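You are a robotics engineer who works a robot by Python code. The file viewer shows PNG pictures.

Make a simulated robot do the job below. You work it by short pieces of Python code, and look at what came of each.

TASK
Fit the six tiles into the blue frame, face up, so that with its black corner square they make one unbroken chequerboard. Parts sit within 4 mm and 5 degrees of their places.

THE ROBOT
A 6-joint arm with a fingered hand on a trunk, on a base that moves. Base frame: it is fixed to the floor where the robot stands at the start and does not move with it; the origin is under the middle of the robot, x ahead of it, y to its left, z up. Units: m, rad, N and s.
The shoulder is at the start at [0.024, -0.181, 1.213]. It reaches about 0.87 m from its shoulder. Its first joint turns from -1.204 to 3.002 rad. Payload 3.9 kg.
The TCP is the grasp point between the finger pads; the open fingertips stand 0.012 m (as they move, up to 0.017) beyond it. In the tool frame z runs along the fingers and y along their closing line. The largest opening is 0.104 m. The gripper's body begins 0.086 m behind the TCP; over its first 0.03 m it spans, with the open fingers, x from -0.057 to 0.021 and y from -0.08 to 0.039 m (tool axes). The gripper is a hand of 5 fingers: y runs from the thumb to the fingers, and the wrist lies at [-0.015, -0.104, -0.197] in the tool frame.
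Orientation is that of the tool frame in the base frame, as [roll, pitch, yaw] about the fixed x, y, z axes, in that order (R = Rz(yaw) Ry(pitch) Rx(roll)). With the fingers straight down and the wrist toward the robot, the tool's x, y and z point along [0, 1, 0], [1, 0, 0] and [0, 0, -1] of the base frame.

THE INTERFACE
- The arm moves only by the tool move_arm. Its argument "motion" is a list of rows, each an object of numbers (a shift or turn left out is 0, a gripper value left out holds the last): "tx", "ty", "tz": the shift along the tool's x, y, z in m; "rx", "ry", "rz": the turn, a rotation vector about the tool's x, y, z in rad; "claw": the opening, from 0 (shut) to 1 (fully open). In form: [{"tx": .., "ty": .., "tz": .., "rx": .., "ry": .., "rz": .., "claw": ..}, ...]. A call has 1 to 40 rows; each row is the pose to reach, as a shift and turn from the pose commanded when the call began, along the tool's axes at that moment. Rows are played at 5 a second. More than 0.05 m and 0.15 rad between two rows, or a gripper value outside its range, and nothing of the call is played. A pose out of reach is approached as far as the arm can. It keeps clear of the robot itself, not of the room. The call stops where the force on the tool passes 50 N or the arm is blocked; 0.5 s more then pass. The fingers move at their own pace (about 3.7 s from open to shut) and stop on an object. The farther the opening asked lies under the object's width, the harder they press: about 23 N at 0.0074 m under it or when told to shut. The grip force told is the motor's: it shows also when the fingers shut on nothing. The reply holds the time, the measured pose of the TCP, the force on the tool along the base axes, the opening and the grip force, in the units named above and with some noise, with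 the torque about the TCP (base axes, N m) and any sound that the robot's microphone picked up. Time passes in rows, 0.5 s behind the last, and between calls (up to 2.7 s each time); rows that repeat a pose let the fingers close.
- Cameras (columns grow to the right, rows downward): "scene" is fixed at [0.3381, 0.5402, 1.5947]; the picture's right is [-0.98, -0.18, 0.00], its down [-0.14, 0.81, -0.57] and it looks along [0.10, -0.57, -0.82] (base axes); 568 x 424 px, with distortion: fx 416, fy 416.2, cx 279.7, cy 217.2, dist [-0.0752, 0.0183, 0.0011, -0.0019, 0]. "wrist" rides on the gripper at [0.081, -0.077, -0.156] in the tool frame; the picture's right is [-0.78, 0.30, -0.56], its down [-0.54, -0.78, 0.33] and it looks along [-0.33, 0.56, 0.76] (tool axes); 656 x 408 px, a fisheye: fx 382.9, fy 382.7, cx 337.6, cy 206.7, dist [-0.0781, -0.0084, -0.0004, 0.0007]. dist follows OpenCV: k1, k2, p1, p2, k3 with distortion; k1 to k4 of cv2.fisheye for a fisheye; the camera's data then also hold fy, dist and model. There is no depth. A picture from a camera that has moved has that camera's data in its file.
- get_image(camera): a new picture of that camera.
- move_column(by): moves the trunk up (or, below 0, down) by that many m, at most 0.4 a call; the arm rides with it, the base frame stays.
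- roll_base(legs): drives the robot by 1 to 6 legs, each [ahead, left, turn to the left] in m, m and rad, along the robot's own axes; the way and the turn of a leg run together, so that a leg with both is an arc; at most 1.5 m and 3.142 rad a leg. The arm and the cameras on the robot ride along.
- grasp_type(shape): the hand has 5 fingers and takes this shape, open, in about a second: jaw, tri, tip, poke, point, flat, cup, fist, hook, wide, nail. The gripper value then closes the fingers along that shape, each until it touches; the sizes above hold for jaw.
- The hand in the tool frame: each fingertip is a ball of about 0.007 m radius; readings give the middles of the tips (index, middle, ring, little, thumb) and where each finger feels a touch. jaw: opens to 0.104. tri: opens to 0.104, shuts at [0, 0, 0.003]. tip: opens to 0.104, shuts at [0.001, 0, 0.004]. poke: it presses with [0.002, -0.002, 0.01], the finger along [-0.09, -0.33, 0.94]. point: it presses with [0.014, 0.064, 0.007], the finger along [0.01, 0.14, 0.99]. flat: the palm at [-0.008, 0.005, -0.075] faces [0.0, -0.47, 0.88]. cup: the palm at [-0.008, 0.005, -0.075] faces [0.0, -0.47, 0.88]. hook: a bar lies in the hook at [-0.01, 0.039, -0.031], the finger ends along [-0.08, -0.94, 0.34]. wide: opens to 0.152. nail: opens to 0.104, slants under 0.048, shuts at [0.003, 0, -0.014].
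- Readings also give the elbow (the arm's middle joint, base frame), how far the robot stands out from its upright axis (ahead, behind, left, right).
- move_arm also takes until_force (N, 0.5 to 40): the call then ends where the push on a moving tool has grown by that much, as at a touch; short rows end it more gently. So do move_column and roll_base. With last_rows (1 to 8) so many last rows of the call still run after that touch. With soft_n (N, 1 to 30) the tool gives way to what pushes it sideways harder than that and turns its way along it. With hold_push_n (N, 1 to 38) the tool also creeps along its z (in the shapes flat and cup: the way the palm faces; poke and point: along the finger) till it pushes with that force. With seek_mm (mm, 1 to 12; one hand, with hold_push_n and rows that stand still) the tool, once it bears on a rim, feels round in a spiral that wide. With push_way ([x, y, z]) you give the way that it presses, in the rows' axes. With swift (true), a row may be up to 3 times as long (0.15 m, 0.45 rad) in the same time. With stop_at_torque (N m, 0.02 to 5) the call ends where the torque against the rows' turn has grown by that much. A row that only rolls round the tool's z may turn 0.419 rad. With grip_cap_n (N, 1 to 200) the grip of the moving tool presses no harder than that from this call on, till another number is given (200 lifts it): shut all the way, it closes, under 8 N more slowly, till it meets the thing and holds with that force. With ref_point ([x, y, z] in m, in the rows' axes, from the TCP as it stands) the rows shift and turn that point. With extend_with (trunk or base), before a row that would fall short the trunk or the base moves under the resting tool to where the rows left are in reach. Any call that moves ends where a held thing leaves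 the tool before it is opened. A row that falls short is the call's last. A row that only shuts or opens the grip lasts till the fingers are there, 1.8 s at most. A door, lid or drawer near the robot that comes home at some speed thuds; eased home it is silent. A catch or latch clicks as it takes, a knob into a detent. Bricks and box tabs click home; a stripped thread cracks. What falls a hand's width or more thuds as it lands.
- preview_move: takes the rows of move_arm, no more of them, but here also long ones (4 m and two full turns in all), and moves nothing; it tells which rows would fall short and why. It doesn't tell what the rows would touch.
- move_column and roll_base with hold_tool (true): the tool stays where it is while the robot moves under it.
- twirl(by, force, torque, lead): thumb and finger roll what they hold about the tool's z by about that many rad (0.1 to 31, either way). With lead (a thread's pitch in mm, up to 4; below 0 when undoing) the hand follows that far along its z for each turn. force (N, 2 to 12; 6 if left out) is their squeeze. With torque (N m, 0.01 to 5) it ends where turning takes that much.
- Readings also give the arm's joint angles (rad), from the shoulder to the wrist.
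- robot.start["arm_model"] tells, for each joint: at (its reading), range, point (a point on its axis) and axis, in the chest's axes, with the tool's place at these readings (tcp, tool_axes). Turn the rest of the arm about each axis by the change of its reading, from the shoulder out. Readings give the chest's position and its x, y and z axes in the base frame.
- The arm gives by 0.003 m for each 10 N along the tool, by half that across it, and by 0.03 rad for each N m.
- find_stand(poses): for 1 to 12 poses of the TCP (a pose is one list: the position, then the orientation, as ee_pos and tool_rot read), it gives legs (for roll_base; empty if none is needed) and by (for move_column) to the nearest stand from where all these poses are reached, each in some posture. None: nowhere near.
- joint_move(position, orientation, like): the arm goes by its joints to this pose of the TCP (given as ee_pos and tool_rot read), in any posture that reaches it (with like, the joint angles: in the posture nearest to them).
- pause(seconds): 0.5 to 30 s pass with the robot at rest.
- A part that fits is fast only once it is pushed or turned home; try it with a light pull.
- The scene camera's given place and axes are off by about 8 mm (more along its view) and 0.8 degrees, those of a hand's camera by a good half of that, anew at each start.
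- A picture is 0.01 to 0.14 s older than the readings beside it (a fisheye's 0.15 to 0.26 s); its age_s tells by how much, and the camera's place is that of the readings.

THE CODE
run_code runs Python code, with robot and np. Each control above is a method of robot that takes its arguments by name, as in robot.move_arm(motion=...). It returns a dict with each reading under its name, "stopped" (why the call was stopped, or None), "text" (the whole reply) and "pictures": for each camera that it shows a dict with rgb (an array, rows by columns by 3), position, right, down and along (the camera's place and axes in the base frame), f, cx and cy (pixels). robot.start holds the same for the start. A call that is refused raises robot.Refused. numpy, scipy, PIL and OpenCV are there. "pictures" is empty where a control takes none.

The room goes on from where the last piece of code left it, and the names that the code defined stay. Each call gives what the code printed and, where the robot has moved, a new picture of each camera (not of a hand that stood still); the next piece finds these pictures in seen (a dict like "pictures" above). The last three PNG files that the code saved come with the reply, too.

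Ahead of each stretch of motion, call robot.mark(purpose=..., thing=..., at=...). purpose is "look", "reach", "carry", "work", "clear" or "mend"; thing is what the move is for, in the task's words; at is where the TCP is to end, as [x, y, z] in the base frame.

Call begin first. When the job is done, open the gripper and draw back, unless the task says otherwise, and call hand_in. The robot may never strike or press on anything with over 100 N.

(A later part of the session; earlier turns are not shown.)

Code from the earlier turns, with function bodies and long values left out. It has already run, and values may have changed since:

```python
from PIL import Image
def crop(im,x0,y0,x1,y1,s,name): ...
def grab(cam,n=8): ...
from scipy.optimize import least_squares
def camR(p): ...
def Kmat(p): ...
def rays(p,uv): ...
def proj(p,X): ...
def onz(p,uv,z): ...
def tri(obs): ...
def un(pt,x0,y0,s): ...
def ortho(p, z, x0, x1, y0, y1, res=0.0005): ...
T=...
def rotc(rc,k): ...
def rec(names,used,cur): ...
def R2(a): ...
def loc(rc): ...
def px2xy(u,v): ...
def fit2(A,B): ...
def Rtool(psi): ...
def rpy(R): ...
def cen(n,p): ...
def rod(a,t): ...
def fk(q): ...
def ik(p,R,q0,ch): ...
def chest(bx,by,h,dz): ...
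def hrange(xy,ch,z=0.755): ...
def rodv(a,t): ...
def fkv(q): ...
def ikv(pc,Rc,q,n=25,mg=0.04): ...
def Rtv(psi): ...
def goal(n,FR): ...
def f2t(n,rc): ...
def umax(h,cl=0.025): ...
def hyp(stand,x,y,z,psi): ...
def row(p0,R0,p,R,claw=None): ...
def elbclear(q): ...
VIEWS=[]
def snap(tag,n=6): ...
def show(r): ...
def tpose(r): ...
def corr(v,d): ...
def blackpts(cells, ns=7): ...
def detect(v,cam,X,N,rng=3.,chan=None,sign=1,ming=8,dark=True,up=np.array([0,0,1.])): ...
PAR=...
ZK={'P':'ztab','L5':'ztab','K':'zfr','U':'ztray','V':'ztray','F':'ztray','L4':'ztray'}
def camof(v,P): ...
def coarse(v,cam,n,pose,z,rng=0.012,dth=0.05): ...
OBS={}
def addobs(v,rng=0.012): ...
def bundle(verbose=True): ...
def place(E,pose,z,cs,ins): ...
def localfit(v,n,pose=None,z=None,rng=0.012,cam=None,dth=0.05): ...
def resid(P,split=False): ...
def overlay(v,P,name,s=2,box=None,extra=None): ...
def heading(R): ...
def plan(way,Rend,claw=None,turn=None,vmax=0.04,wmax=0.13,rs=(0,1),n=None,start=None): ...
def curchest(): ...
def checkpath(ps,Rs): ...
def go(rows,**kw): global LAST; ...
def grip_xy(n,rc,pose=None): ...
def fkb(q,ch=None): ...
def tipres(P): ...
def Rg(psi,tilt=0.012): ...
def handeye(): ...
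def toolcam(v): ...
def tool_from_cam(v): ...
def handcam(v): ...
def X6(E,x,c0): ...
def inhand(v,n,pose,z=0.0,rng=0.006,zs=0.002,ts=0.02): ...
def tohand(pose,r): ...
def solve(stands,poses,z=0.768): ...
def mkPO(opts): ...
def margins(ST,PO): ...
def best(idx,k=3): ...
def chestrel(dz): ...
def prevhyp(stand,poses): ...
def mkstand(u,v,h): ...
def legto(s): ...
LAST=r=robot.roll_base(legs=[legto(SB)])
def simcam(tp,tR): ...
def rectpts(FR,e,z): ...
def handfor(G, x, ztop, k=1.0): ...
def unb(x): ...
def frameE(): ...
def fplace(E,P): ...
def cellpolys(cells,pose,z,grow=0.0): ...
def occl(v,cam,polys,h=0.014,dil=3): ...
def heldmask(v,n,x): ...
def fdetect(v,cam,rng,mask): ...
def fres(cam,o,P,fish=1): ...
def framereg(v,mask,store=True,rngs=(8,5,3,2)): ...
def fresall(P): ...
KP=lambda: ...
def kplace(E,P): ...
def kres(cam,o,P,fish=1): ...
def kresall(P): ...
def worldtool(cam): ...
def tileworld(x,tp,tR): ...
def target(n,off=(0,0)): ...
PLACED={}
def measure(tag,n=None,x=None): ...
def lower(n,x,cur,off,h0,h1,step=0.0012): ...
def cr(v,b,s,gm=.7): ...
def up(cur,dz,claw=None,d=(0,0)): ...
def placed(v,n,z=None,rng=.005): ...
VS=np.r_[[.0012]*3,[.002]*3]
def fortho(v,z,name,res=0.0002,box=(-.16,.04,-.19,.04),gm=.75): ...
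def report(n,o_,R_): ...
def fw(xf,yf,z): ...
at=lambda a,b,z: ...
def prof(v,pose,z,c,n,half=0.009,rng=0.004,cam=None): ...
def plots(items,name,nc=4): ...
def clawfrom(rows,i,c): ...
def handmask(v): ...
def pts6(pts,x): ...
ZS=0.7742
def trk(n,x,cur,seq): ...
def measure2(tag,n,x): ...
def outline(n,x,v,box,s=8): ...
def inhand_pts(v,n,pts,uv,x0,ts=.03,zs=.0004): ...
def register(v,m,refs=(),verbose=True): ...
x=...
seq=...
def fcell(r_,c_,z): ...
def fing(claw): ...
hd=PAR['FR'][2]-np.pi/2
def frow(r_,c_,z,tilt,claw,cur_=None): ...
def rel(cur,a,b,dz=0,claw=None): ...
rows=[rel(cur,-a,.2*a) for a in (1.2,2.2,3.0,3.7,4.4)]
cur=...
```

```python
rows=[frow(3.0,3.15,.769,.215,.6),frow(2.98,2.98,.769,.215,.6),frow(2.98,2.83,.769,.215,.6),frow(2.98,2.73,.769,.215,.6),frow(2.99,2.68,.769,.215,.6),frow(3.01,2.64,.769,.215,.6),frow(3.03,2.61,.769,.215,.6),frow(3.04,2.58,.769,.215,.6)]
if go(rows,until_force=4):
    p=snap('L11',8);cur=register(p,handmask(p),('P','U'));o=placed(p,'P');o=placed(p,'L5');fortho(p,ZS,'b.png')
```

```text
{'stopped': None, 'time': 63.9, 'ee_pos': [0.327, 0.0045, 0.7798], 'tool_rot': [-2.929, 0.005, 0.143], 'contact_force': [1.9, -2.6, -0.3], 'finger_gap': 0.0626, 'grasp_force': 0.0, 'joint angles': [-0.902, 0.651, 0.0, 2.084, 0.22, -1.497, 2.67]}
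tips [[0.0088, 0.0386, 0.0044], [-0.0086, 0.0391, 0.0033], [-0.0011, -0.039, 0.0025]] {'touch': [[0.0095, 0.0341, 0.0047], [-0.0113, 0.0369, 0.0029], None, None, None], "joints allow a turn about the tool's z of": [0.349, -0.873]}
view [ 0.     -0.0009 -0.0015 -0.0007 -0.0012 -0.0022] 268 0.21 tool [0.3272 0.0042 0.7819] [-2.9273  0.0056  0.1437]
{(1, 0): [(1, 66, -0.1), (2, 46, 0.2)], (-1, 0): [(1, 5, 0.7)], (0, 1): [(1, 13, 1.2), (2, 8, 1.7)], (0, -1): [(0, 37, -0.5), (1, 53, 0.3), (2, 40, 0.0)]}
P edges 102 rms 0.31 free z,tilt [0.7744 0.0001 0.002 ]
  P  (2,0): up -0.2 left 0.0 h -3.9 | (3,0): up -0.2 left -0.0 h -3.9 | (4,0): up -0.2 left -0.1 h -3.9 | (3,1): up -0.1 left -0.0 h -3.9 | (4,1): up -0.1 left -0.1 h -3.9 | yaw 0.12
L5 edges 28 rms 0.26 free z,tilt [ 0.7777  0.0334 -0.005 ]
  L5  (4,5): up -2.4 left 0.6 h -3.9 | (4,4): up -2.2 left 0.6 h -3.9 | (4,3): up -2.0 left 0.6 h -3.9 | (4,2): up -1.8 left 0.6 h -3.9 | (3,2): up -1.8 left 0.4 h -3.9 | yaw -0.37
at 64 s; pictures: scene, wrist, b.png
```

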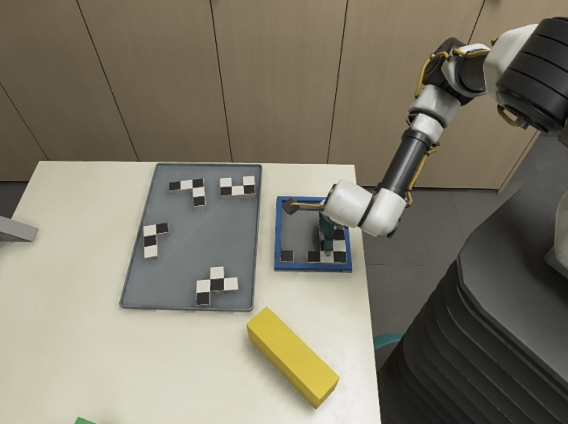

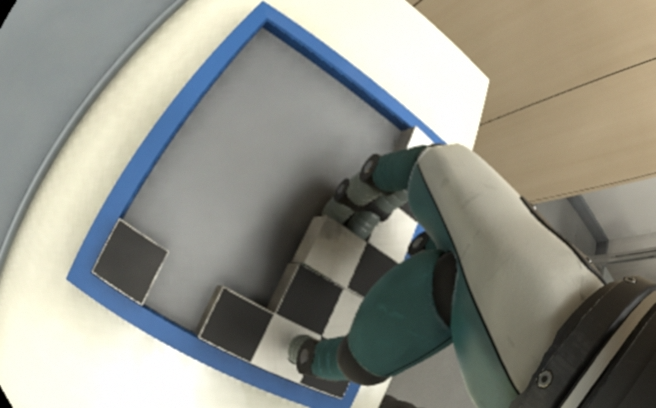

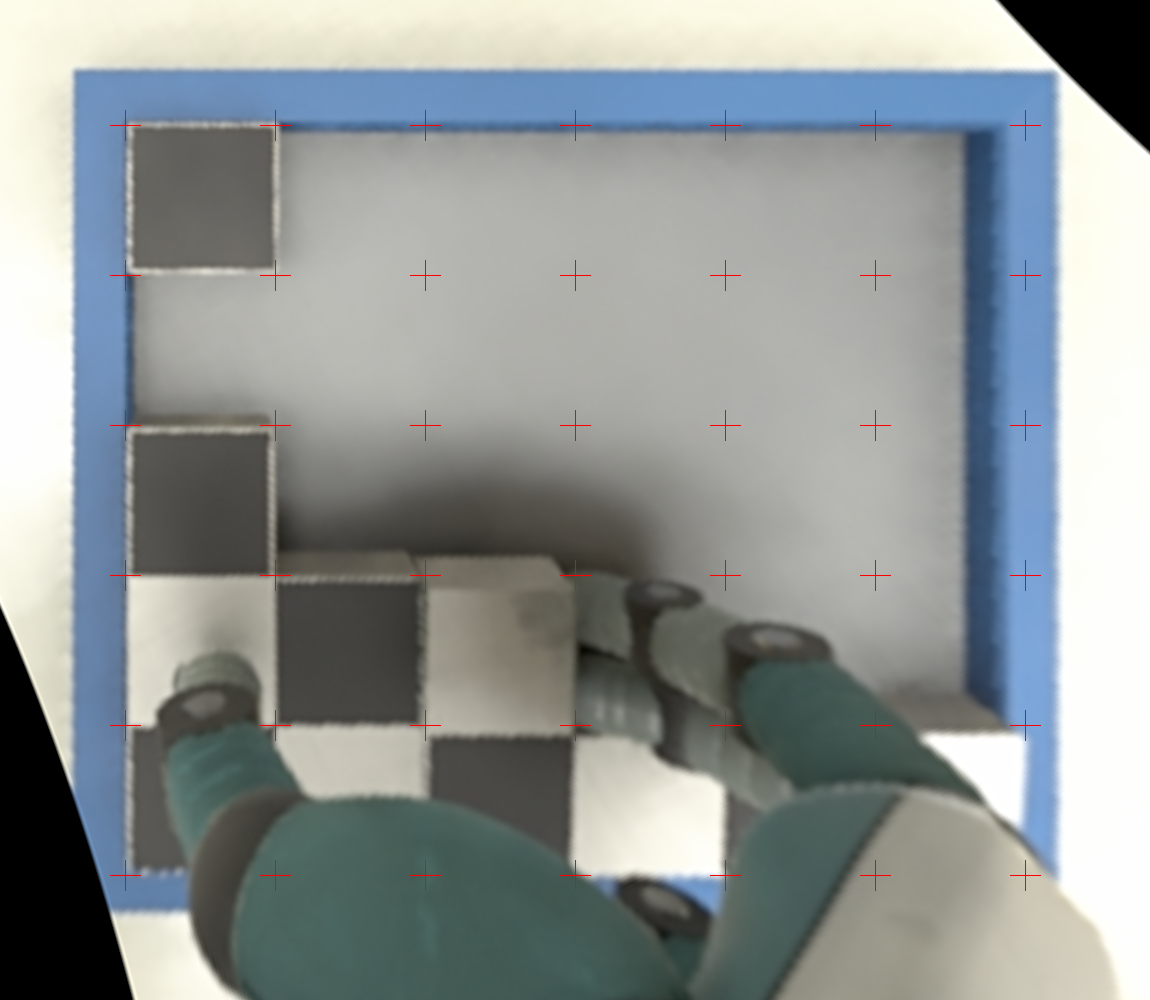

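```python
robot.mark(purpose='clear',thing='long L-shaped tile',at=list(map(float,cur[0]+[0.018,-0.004,0.022])))
rows=[rel(cur,1.5,-1.5,-1),rel(cur,4,-4,0),rel(cur,9,-6,10),rel(cur,18,-6,22)]
if go(rows):
    p=snap('L12',8);cur=register(p,handmask(p),('P','U'));o=placed(p,'P');o=placed(p,'L5');fortho(p,ZS,'b.png')
```

```text
{'stopped': None, 'time': 65.1, 'ee_pos': [0.3444, 0.0029, 0.8032], 'tool_rot': [-2.933, 0.005, 0.139], 'contact_force': [-0.2, 0.0, 0.8], 'finger_gap': 0.0607, 'grasp_force': 0.0, 'joint angles': [-0.983, 0.862, 0.0, 2.147, 0.356, -1.459, 2.827]}
tips [[0.0094, 0.0384, 0.0036], [-0.008, 0.0372, 0.0041], [-0.0011, -0.039, 0.0025]] {"joints allow a turn about the tool's z of": [0.175, -0.698]}
view [-0.      0.0014  0.0002 -0.0014  0.0037  0.0008] 211 0.25 tool [0.3448 0.0014 0.8028] [-2.9339  0.0074  0.1377]
{(1, 0): [(1, 66, -0.5)], (-1, 0): [(1, 5, 0.7)], (0, 1): [(1, 11, 1.2), (2, 7, 1.9)], (0, -1): [(0, 38, -0.5), (1, 46, 0.5), (2, 38, 0.1)]}
P edges 95 rms 0.23 free z,tilt [ 0.7741 -0.0083 -0.0017]
  P  (2,0): up -0.3 left -0.0 h -3.9 | (3,0): up -0.3 left 0.0 h -3.9 | (4,0): up -0.3 left 0.0 h -3.9 | (3,1): up -0.3 left 0.0 h -3.9 | (4,1): up -0.3 left 0.0 h -3.9 | yaw -0.07
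L5 edges 33 rms 0.16 free z,tilt [0.7759 0.0232 0.0148]
  L5  (4,5): up 1.9 left 1.3 h -3.9 | (4,4): up 1.9 left 1.3 h -3.9 | (4,3): up 1.9 left 1.3 h -3.9 | (4,2): up 1.8 left 1.3 h -3.9 | (3,2): up 1.8 left 1.3 h -3.9 | yaw 0.08
at 65 s; pictures: scene, wrist, b.png
```

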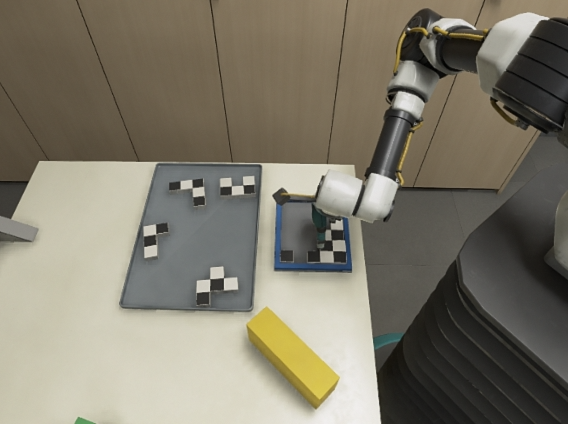

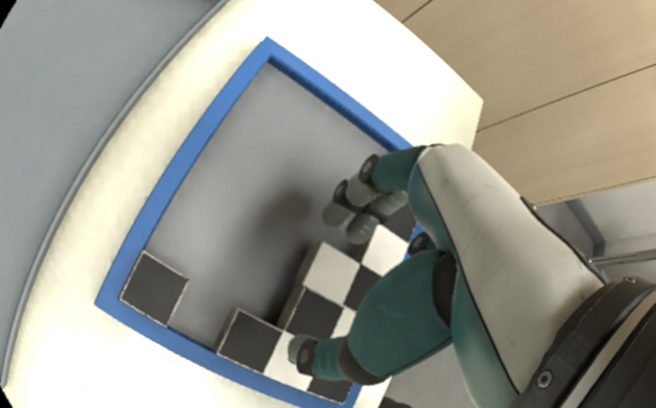

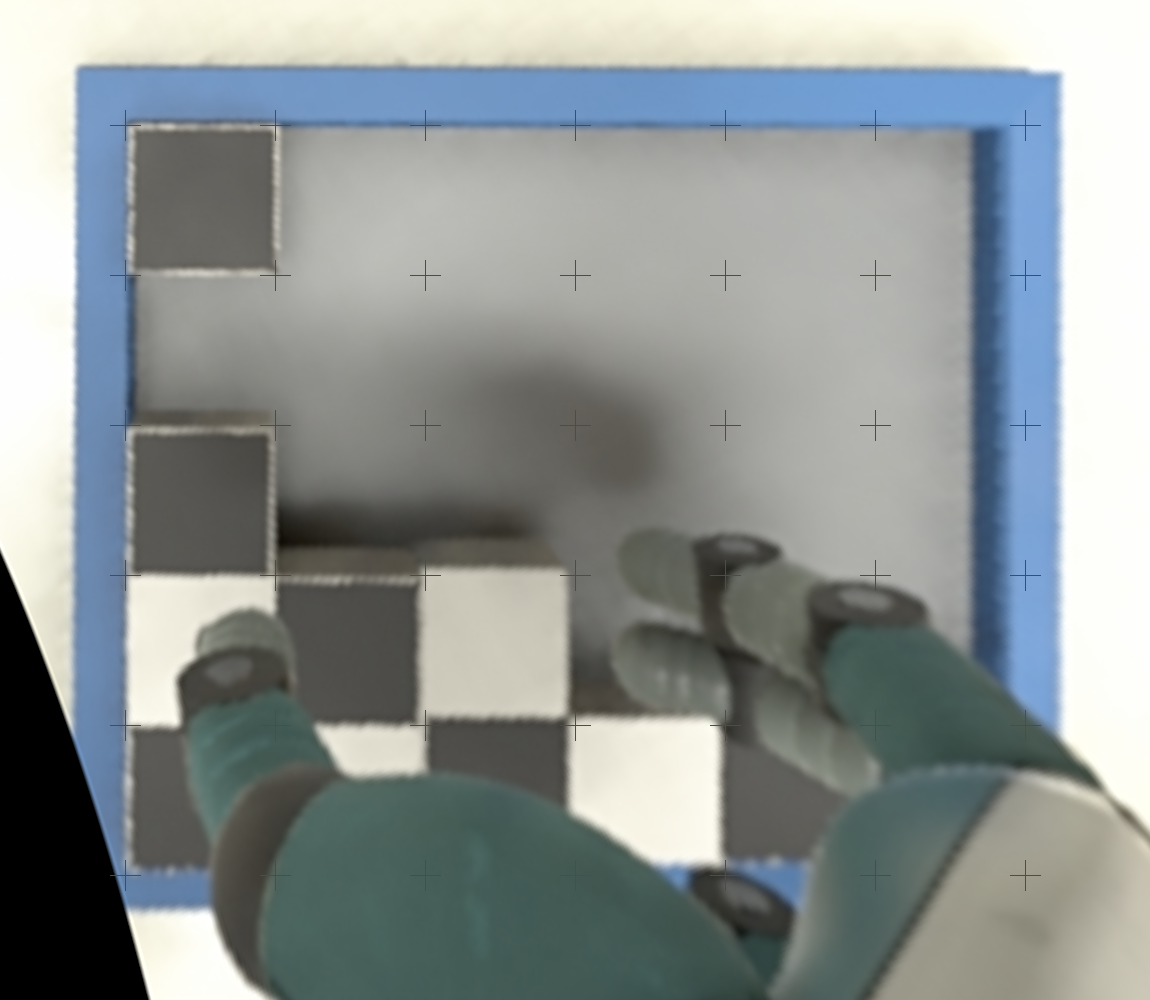

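```python
PLACED['L5']=o['pose'].copy()
OFF=np.array([.00033,-.00072])
def goalT(n): G=goal(n,PAR['FR']).copy();G[:2]+=R2(PAR['FR'][2])@OFF;return G
def target(n,off=(0,0)): G=goalT(n);G[:2]+=R2(PAR['FR'][2])@np.array(off);return G
def report(n,o_,R_):
    G=goalT(n);F=PAR['FR'];s=''
    for rc in T[n]:
        w=o_+R_@np.r_[loc(rc),0];gxy=G[:2]+R2(G[2])@loc(rc);fc=np.round(-R2(-F[2])@(gxy-F[:2])/.03).astype(int);e=R2(-F[2])@(w[:2]-gxy)*1e3
        s+=' (%d,%d): up %.1f left %.1f'%(fc[0],fc[1],e[0],e[1])+(' h %.1f |'%((w[2]-ZS)*1e3) if abs(o_[2]-.7703)>1e-9 else ' |')
    print(' ',n,s,'yaw',np.degrees((np.arctan2(R_[1,0],R_[0,0])-G[2]+np.pi)%(2*np.pi)-np.pi).round(2))
g=grip_xy('V',(1.86,3));R=Rg(PAR['V'][2],.015);print(g)
rows,ps,Rs=plan([[0.42,-0.005,0.812],[0.60,-0.055,0.815],[g[0],g[1],0.798]],R,claw=0.42,start=cur,vmax=.045,wmax=.145);checkpath(ps,Rs);print(len(rows))
robot.mark(purpose='reach',thing='V-shaped tile',at=[float(g[0]),float(g[1]),0.768])
def pickview(tag,n,rc):
    v=snap(tag);v['objs']=[n];PAR['v'+tag]=np.zeros(6);o=localfit(v,n,rng=.006);base=camof(v,PAR)
    X=place(o['E'],PAR[n],PAR[ZK[n]][0],.03,PAR['ins'])[0]
    s=least_squares(lambda d:np.r_[((proj(corr(base,d[:6]),place(o['E'],PAR[n]+d[6:],PAR[ZK[n]][0],.03,PAR['ins'])[0])-o['d'])*o['nn']).sum(1)+PAR['bias'][1],d[:6]/VS*.5,d[6:]/[.001,.001,.01]*.5],np.zeros(9),loss='soft_l1',f_scale=.6,x_scale='jac')
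    PAR['v'+tag]=s.x[:6];PAR[n]=PAR[n]+s.x[6:];OBS[tag,n]=o;cur=worldtool(camof(v,PAR));g=grip_xy(n,rc)
    print(tag,len(X),np.sqrt(np.mean(s.fun**2)).round(2),s.x.round(4),'tool',cur[0].round(4),'to grip (ahead,left)',(R2(-heading(cur[1]))@(g-cur[0][:2])).round(4),'dyaw',round((PAR[n][2]-heading(cur[1])+np.pi/4)%(np.pi/2)-np.pi/4,4))
    overlay(v,PAR,'a.png',3,(130,100,460,408));return v,cur,g
if go(rows): p,cur,g=pickview('V1','V',(1.86,3))
```

```text
[ 0.6616453 -0.0866823]
q min [-1.09  0.88  0.95  0.11 -1.45 -0.36  0.  ] max [-0.365  1.295  2.122  1.651 -0.222  2.793  0.   ] end [-0.36  1.08  0.95  1.65 -0.35 -0.36  0.  ]
20
{'stopped': None, 'time': 70.1, 'ee_pos': [0.6612, -0.0861, 0.7973], 'tool_rot': [3.127, -0.004, 1.902], 'contact_force': [1.0, -1.1, -0.4], 'finger_gap': 0.0439, 'grasp_force': 0.0, 'joint angles': [-0.433, 1.107, 0.0, 1.018, 1.613, -0.307, -0.257]}
tips [[0.0093, 0.0295, 0.0042], [-0.0075, 0.0298, 0.0038], [0.0, -0.0304, 0.0023]] {"joints allow a turn about the tool's z of": [0.0, 0.0]}
V1 83 0.18 [-0.0001  0.0004  0.0011 -0.0004 -0.0004 -0.0001 -0.0002  0.0003 -0.0033] tool [ 0.6629 -0.0859  0.7958] to grip (ahead,left) [-0.0016  0.0002] dyaw -0.0013
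at 70 s; pictures: scene, wrist, a.png
```

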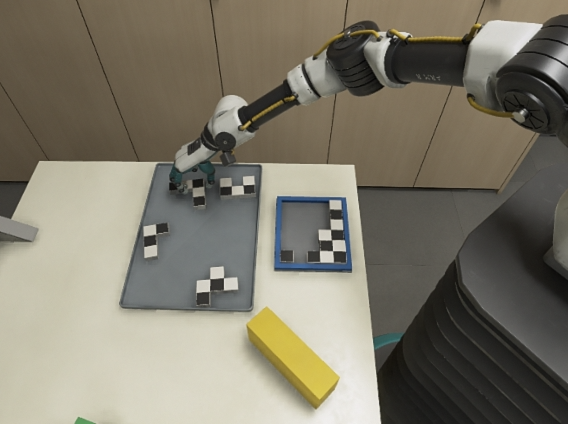

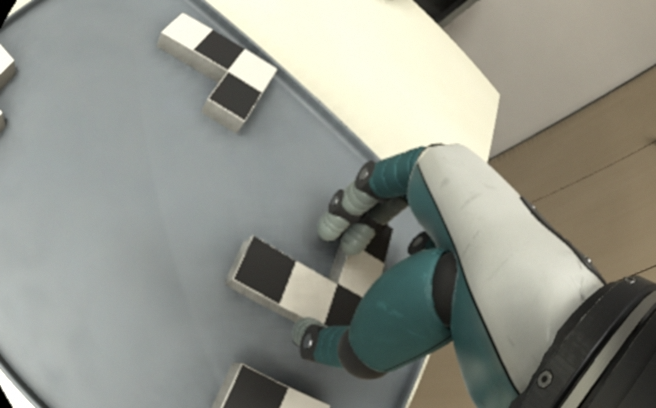

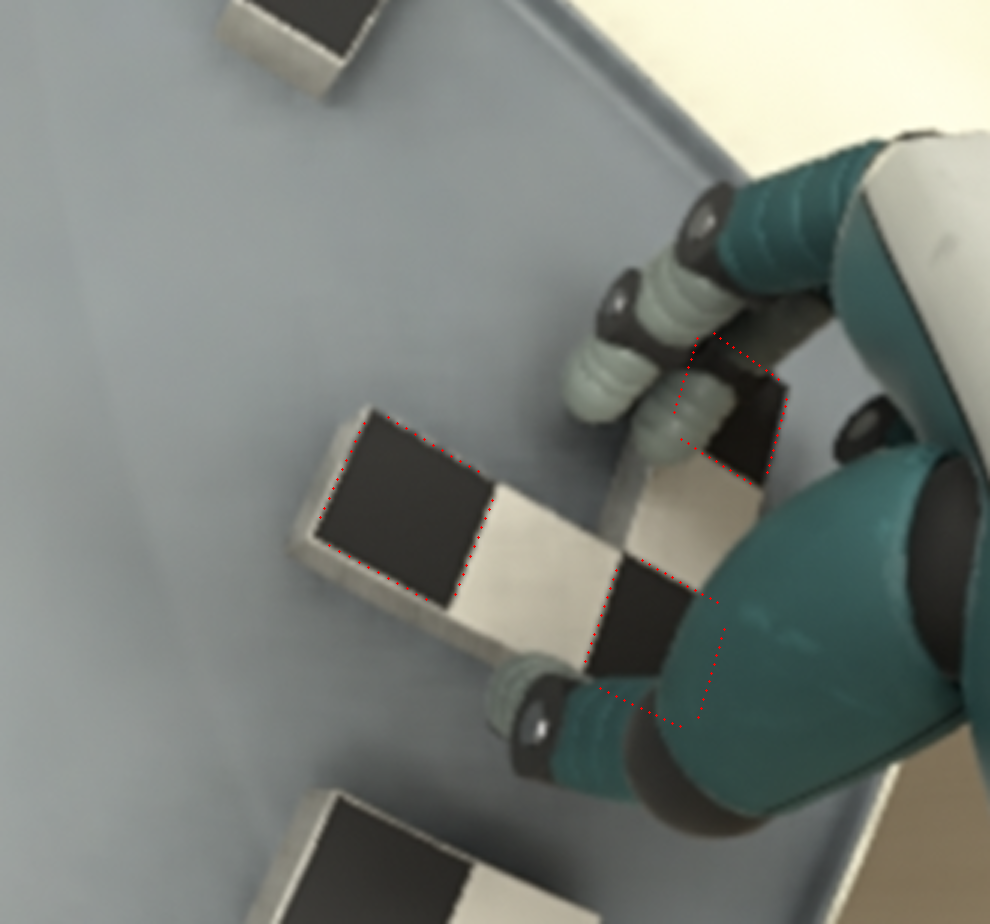

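```python
R=Rg(PAR['V'][2],.015)
rows,ps,Rs=plan([[g[0],g[1],0.786],[g[0],g[1],0.7678]],R,start=cur,vmax=0.006);checkpath(ps,Rs)
if go(rows,until_force=3) and not LAST['stopped']:
    p,cur,g=pickview('V2','V',(1.86,3));d=cur[1].T@(np.r_[g,.7678]-cur[0]);b={'ty':float(d[1])}
    go([dict(b,claw=0.34),dict(b,claw=0.12),dict(b,claw=0.12)],grip_cap_n=12);p=snap('V3');x=inhand(p,'V',tohand(PAR['V'],LAST),.7697-cur[0][2]);crop(p['rgb'],130,100,460,408,3,'a.png')
```

```text
q min [-0.35  0.99  0.76  1.66 -0.42 -0.59  0.  ] max [-0.176  1.075  0.934  1.69  -0.358 -0.38   0.   ] end [-0.18  0.99  0.76  1.69 -0.42 -0.59  0.  ]
{'stopped': None, 'time': 72.2, 'ee_pos': [0.6606, -0.0861, 0.7692], 'tool_rot': [3.122, 0.001, 1.905], 'contact_force': [0.1, 0.3, -0.2], 'finger_gap': 0.0439, 'grasp_force': 0.0, 'joint angles': [-0.267, 1.012, 0.0, 0.857, 1.656, -0.365, -0.482]}
tips [[0.0093, 0.0295, 0.0042], [-0.0075, 0.0298, 0.0038], [0.0, -0.0304, 0.0023]] {"joints allow a turn about the tool's z of": [0.0, 0.0]}
V2 66 0.18 [-0.001   0.0004  0.0012 -0.0007 -0.0003 -0.0003  0.     -0.0001  0.0022] tool [ 0.6604 -0.0869  0.7681] to grip (ahead,left) [0.0011 0.0001] dyaw -0.0015
{'stopped': None, 'time': 73.8, 'ee_pos': [0.6609, -0.0859, 0.7699], 'tool_rot': [3.122, 0.001, 1.905], 'contact_force': [-0.3, 0.2, 0.3], 'finger_gap': 0.026, 'grasp_force': 12.5, 'joint angles': [-0.257, 1.012, 0.0, 0.848, 1.656, -0.372, -0.487]}
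tips [[0.009, 0.0192, 0.004], [-0.0082, 0.0193, 0.0032], [-0.0002, -0.0198, 0.0037]] {'mean force': [0.16, 0.05, 0.4], 'touch': [[0.0092, 0.0145, 0.0043], [-0.0096, 0.0132, 0.0033], None, None, [-0.0001, -0.0153, 0.0028]], "joints allow a turn about the tool's z of": [0.0, 0.0]}
V3 in hand [0.0586 0.0276 0.017  0.0023 0.023  0.0107] +- [0.0003 0.0004 0.004  0.0004 0.0065 0.0059] 60 0.18
at 74 s; pictures: scene, wrist, a.png
```

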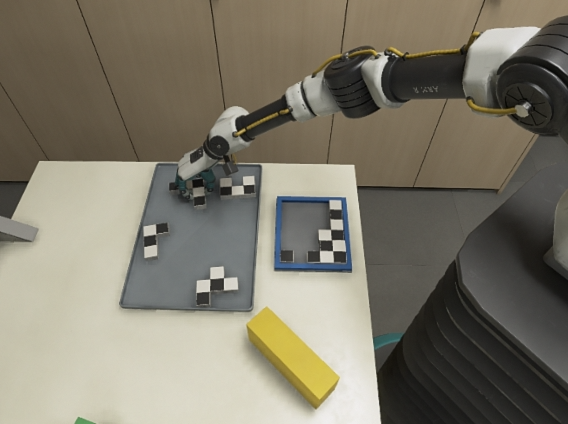

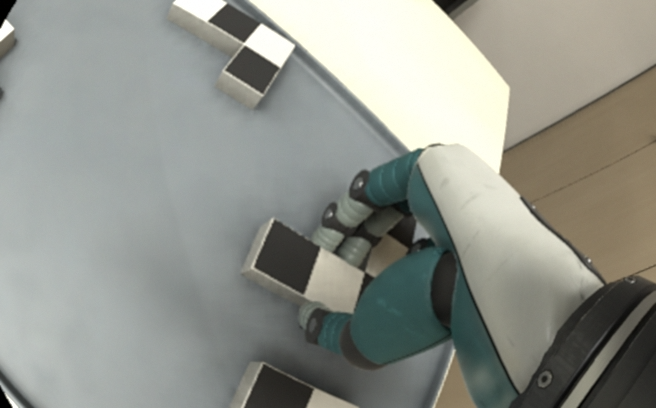

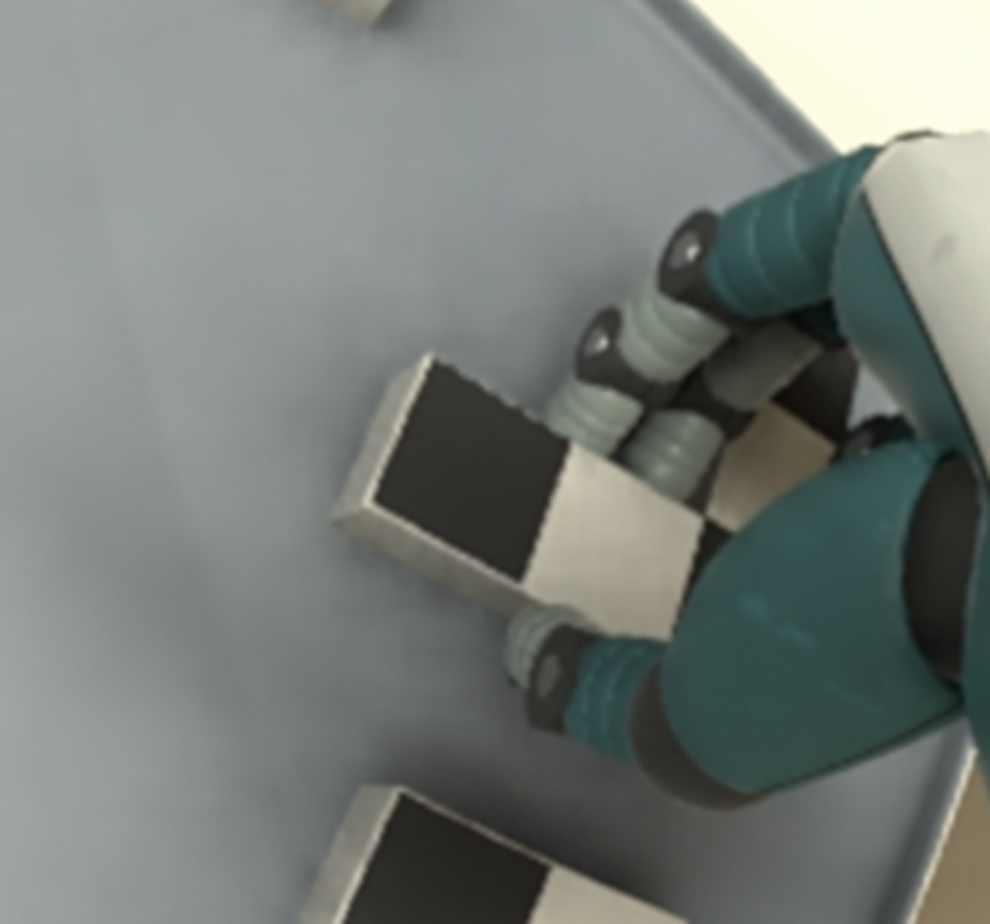

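```python
TB=np.array([0.008,0.002])
gp,gR=handfor(target('V',(.005,.0013)),np.r_[x[:4],.005,.015],ZS+0.023);print(gp,rpy(gR))
robot.mark(purpose='carry',thing='V-shaped tile',at=list(map(float,fcell(1.9,3,.772))))
rows,ps,Rs=plan([cur[0]+[-.001,0,.02],[0.63,-0.07,0.808],[0.45,-0.035,0.81],gp],gR,start=cur,vmax=.04,wmax=.13,rs=(.05,1));checkpath(ps,Rs);print(len(rows))
def meas(tag,n,x,refs):
    v=snap(tag,8);x=inhand(v,n,x[:3],x[3],ts=.04,zs=.001);cur=register(v,handmask(v)|heldmask(v,n,x),refs,False);print(PAR['v'+tag].round(4),cur[0].round(4),LAST['torque']);report(n,*tileworld(unb(x),*cur));crop(v['rgb'],60,0,460,408,3,'a.png');return v,x,cur
if go(rows): p,x,cur=meas('V4','V',x,('P','U'))
```

```text
[ 0.37384046 -0.037373    0.79486418] [3.12659253 0.00499981 0.13072376]
q min [-0.95  0.71  0.82  0.01 -1.67 -0.53  0.  ] max [-0.241  1.135  1.965  1.691 -0.205  2.642  0.   ] end [-0.8   0.71  1.97  0.2  -1.67  2.64  0.  ]
21
{'stopped': None, 'time': 79.3, 'ee_pos': [0.3752, -0.0359, 0.7978], 'tool_rot': [3.124, 0.008, 0.136], 'contact_force': [0.3, -0.7, -0.4], 'finger_gap': 0.0254, 'grasp_force': 11.5, 'joint angles': [-0.803, 0.723, 0.0, 1.983, 0.209, -1.686, 2.646]}
tips [[0.009, 0.0192, 0.004], [-0.0084, 0.0187, 0.0043], [-0.0002, -0.0198, 0.0037]] {'touch': [[0.0085, 0.0137, 0.0043], [-0.0097, 0.0135, 0.0034], None, None, [0.0006, -0.0153, 0.0031]], "joints allow a turn about the tool's z of": [0.349, -0.873]}
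V4 in hand [0.0585 0.0271 0.0102 0.0025 0.052  0.0112] +- [0.0003 0.0004 0.0037 0.0004 0.006  0.0057] 61 0.17
[ 0.0027  0.0006 -0.0012 -0.0003  0.002   0.0009] [ 0.3744 -0.0361  0.7997] [0.01, -0.02, 0.03]
  V  (3,5): up 5.4 left 2.9 h 27.4 | (3,4): up 5.6 left 2.9 h 27.1 | (3,3): up 5.7 left 2.9 h 26.8 | (2,3): up 5.7 left 2.8 h 27.8 | (1,3): up 5.7 left 2.7 h 28.9 | yaw -0.26
at 79 s; pictures: scene, wrist, a.png
```

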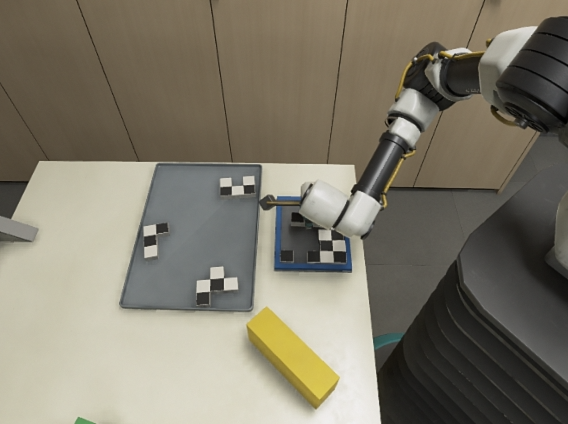

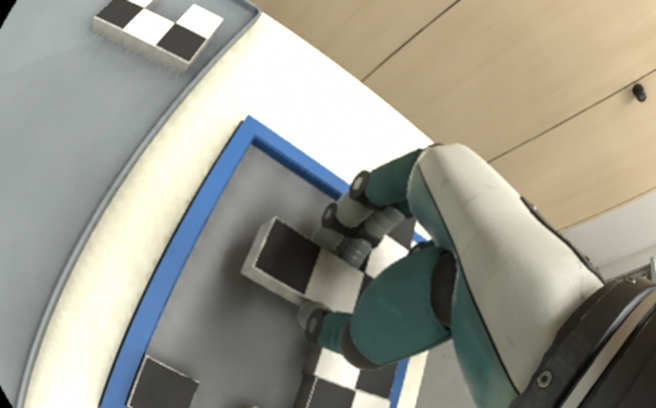

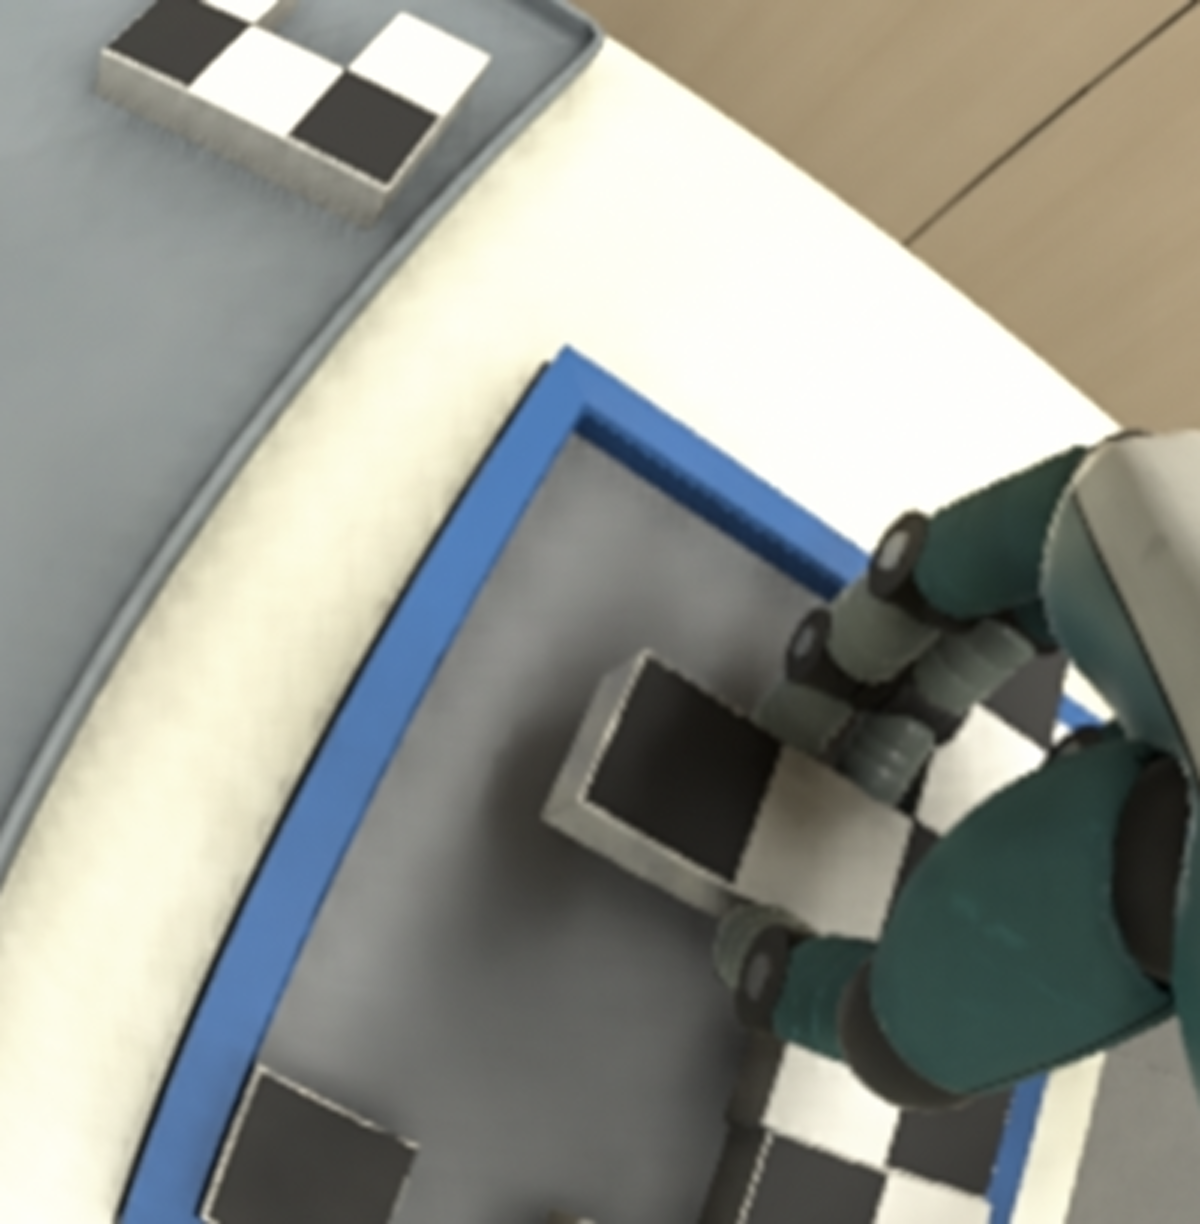

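```python
seq=[(5,1,24.5),(4.5,0.3,21.5),(4.5,.3,18.5),(4.5,.3,16),(4.5,.5,13.8),(4.5,1,11.8),(4.5,1.1,10),(4.5,1.1,8),(4.2,.9,5.5),(3.8,.6,3),(3.5,.4,1.5)]
if go(trk('V',unb(x),cur,seq),until_force=3): p,x,cur=meas('V5','V',x,('P','U'))
```

```text
{'stopped': None, 'time': 81.8, 'ee_pos': [0.3721, -0.0386, 0.7712], 'tool_rot': [3.14, 0.044, 0.135], 'contact_force': [0.0, -0.7, -0.3], 'finger_gap': 0.0254, 'grasp_force': 12.0, 'joint angles': [-0.738, 0.644, 0.0, 1.88, 0.176, -1.649, 2.552]}
tips [[0.009, 0.0192, 0.004], [-0.0084, 0.0187, 0.0043], [-0.0002, -0.0198, 0.0037]] {'touch': [[0.0092, 0.0144, 0.0042], [-0.0083, 0.0143, 0.0039], None, None, [0.0007, -0.0152, 0.003]], "joints allow a turn about the tool's z of": [0.524, -1.222]}
V5 in hand [0.0591 0.0266 0.0096 0.0016 0.0392 0.0161] +- [0.0003 0.0004 0.0037 0.0005 0.0073 0.0057] 56 0.15
[-0.0002 -0.0003 -0.0011  0.0047  0.0068 -0.0001] [ 0.3728 -0.0388  0.7731] [-0.04, -0.05, 0.03]
  V  (3,5): up 3.2 left -0.2 h 0.7 | (3,4): up 3.2 left -0.2 h 0.8 | (3,3): up 3.3 left -0.2 h 1.0 | (2,3): up 3.3 left -0.3 h 0.6 | (1,3): up 3.3 left -0.3 h 0.1 | yaw -0.13
at 82 s; pictures: scene, wrist, a.png
```

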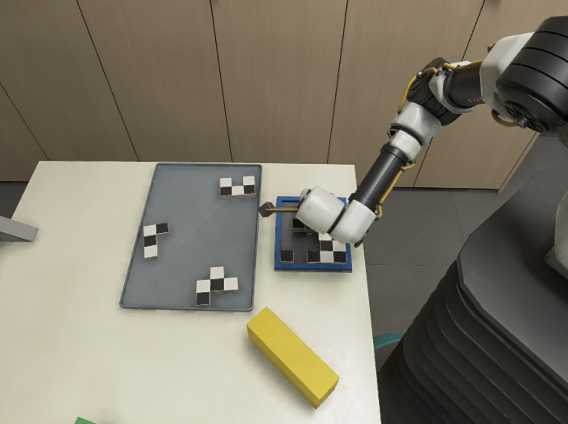

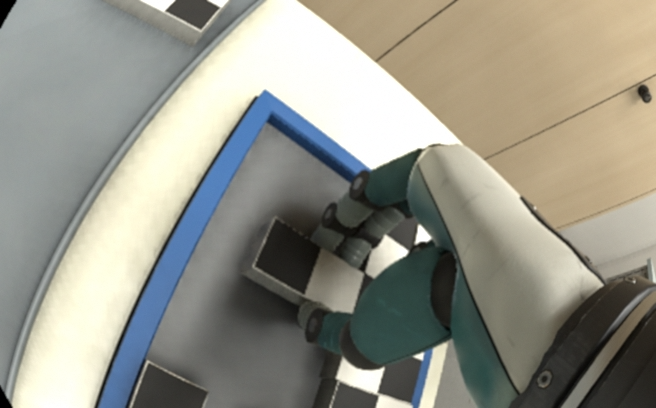

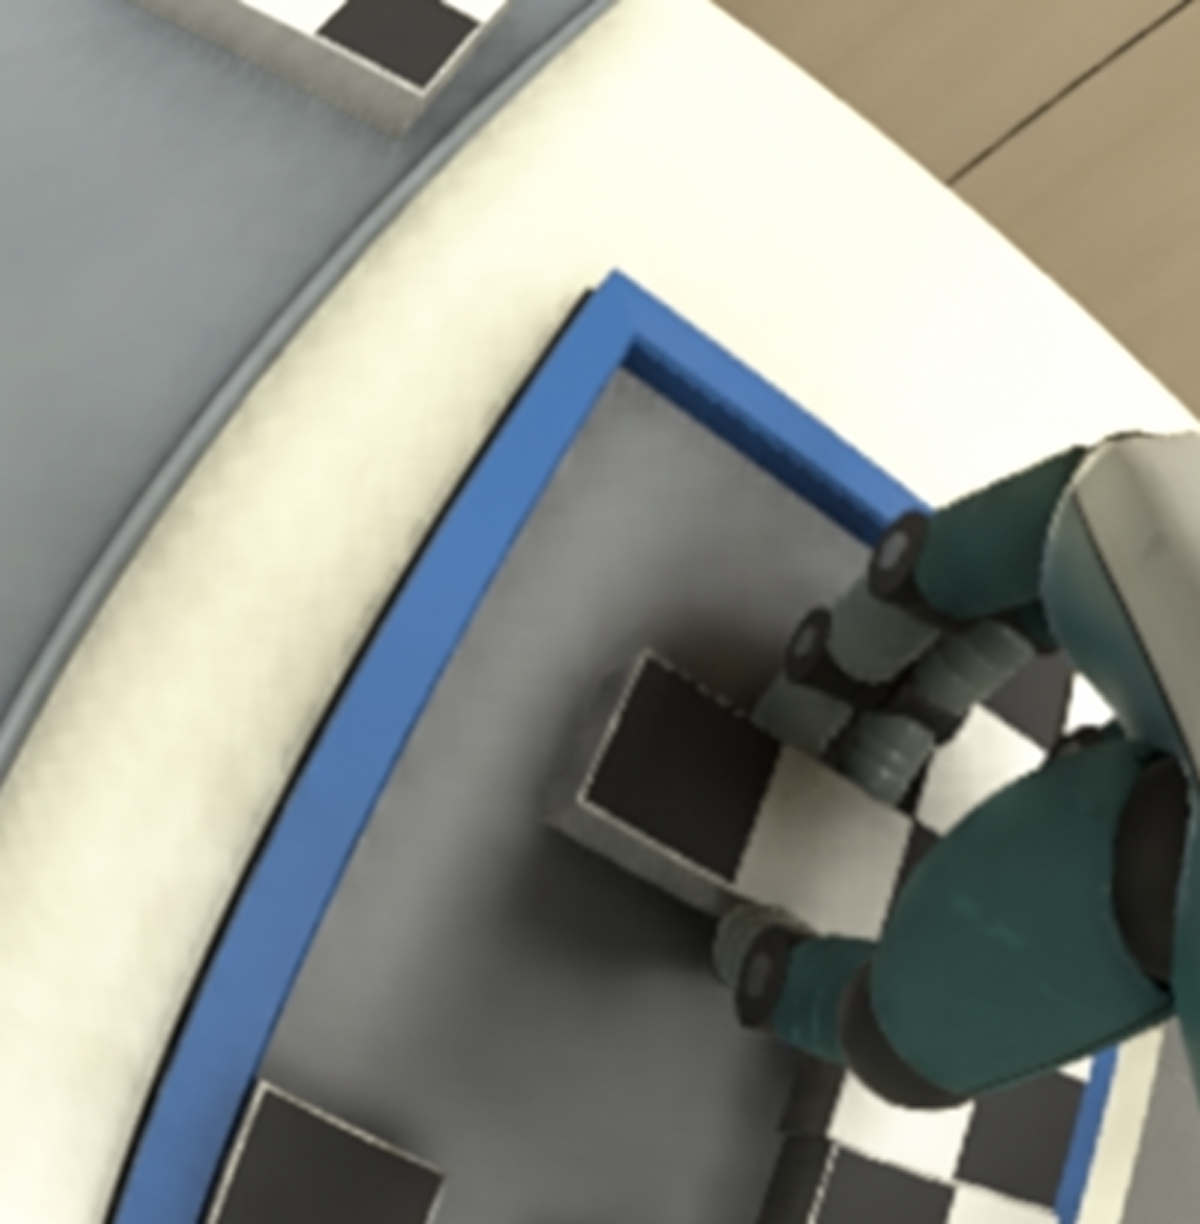

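```python
robot.mark(purpose='work',thing='V-shaped tile',at=list(map(float,cur[0]+[-.006,-.001,0])))
rows=[rel(cur,-a,0.03*a) for a in (1.8,3.3,4.4,5.2,5.8,6.2)]
if go(rows,until_force=3): p,x,cur=meas('V6','V',x,('P','U'));o=placed(p,'L5');fortho(p,ZS,'b.png')
```

```text
{'stopped': None, 'time': 83.2, 'ee_pos': [0.3663, -0.04, 0.7716], 'tool_rot': [3.138, 0.044, 0.136], 'contact_force': [1.4, 0.1, -0.8], 'finger_gap': 0.0254, 'grasp_force': 12.0, 'joint angles': [-0.754, 0.642, 0.0, 1.89, 0.171, -1.646, 2.559]}
tips [[0.0077, 0.0188, 0.0036], [-0.0085, 0.0188, 0.0025], [-0.0002, -0.0198, 0.0037]] {'touch': [[0.0073, 0.0133, 0.0044], [-0.0082, 0.0139, 0.0029], None, None, [-0.0006, -0.0148, 0.0033]], "joints allow a turn about the tool's z of": [0.524, -1.222]}
V6 in hand [0.0585 0.0277 0.0277 0.0015 0.0444 0.0039] +- [0.0003 0.0004 0.0036 0.0005 0.0065 0.0058] 57 0.16
[-0.      0.0002 -0.0005  0.0008  0.0011 -0.0001] [ 0.3681 -0.0392  0.7721] [-0.01, -0.04, 0.04]
  V  (3,5): up -0.5 left -0.4 h -0.2 | (3,4): up -0.9 left -0.4 h -0.3 | (3,3): up -1.4 left -0.4 h -0.3 | (2,3): up -1.4 left 0.0 h -0.6 | (1,3): up -1.4 left 0.4 h -0.8 | yaw 0.8
L5 edges 22 rms 0.18 free z,tilt [0.7759 0.002  0.0064]
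  L5  (4,5): up -0.9 left 1.5 | (4,4): up -1.0 left 1.5 | (4,3): up -1.0 left 1.5 | (4,2): up -1.1 left 1.5 | (3,2): up -1.1 left 1.6 | yaw 0.07
at 83 s; pictures: scene, wrist, a.png, b.png
```

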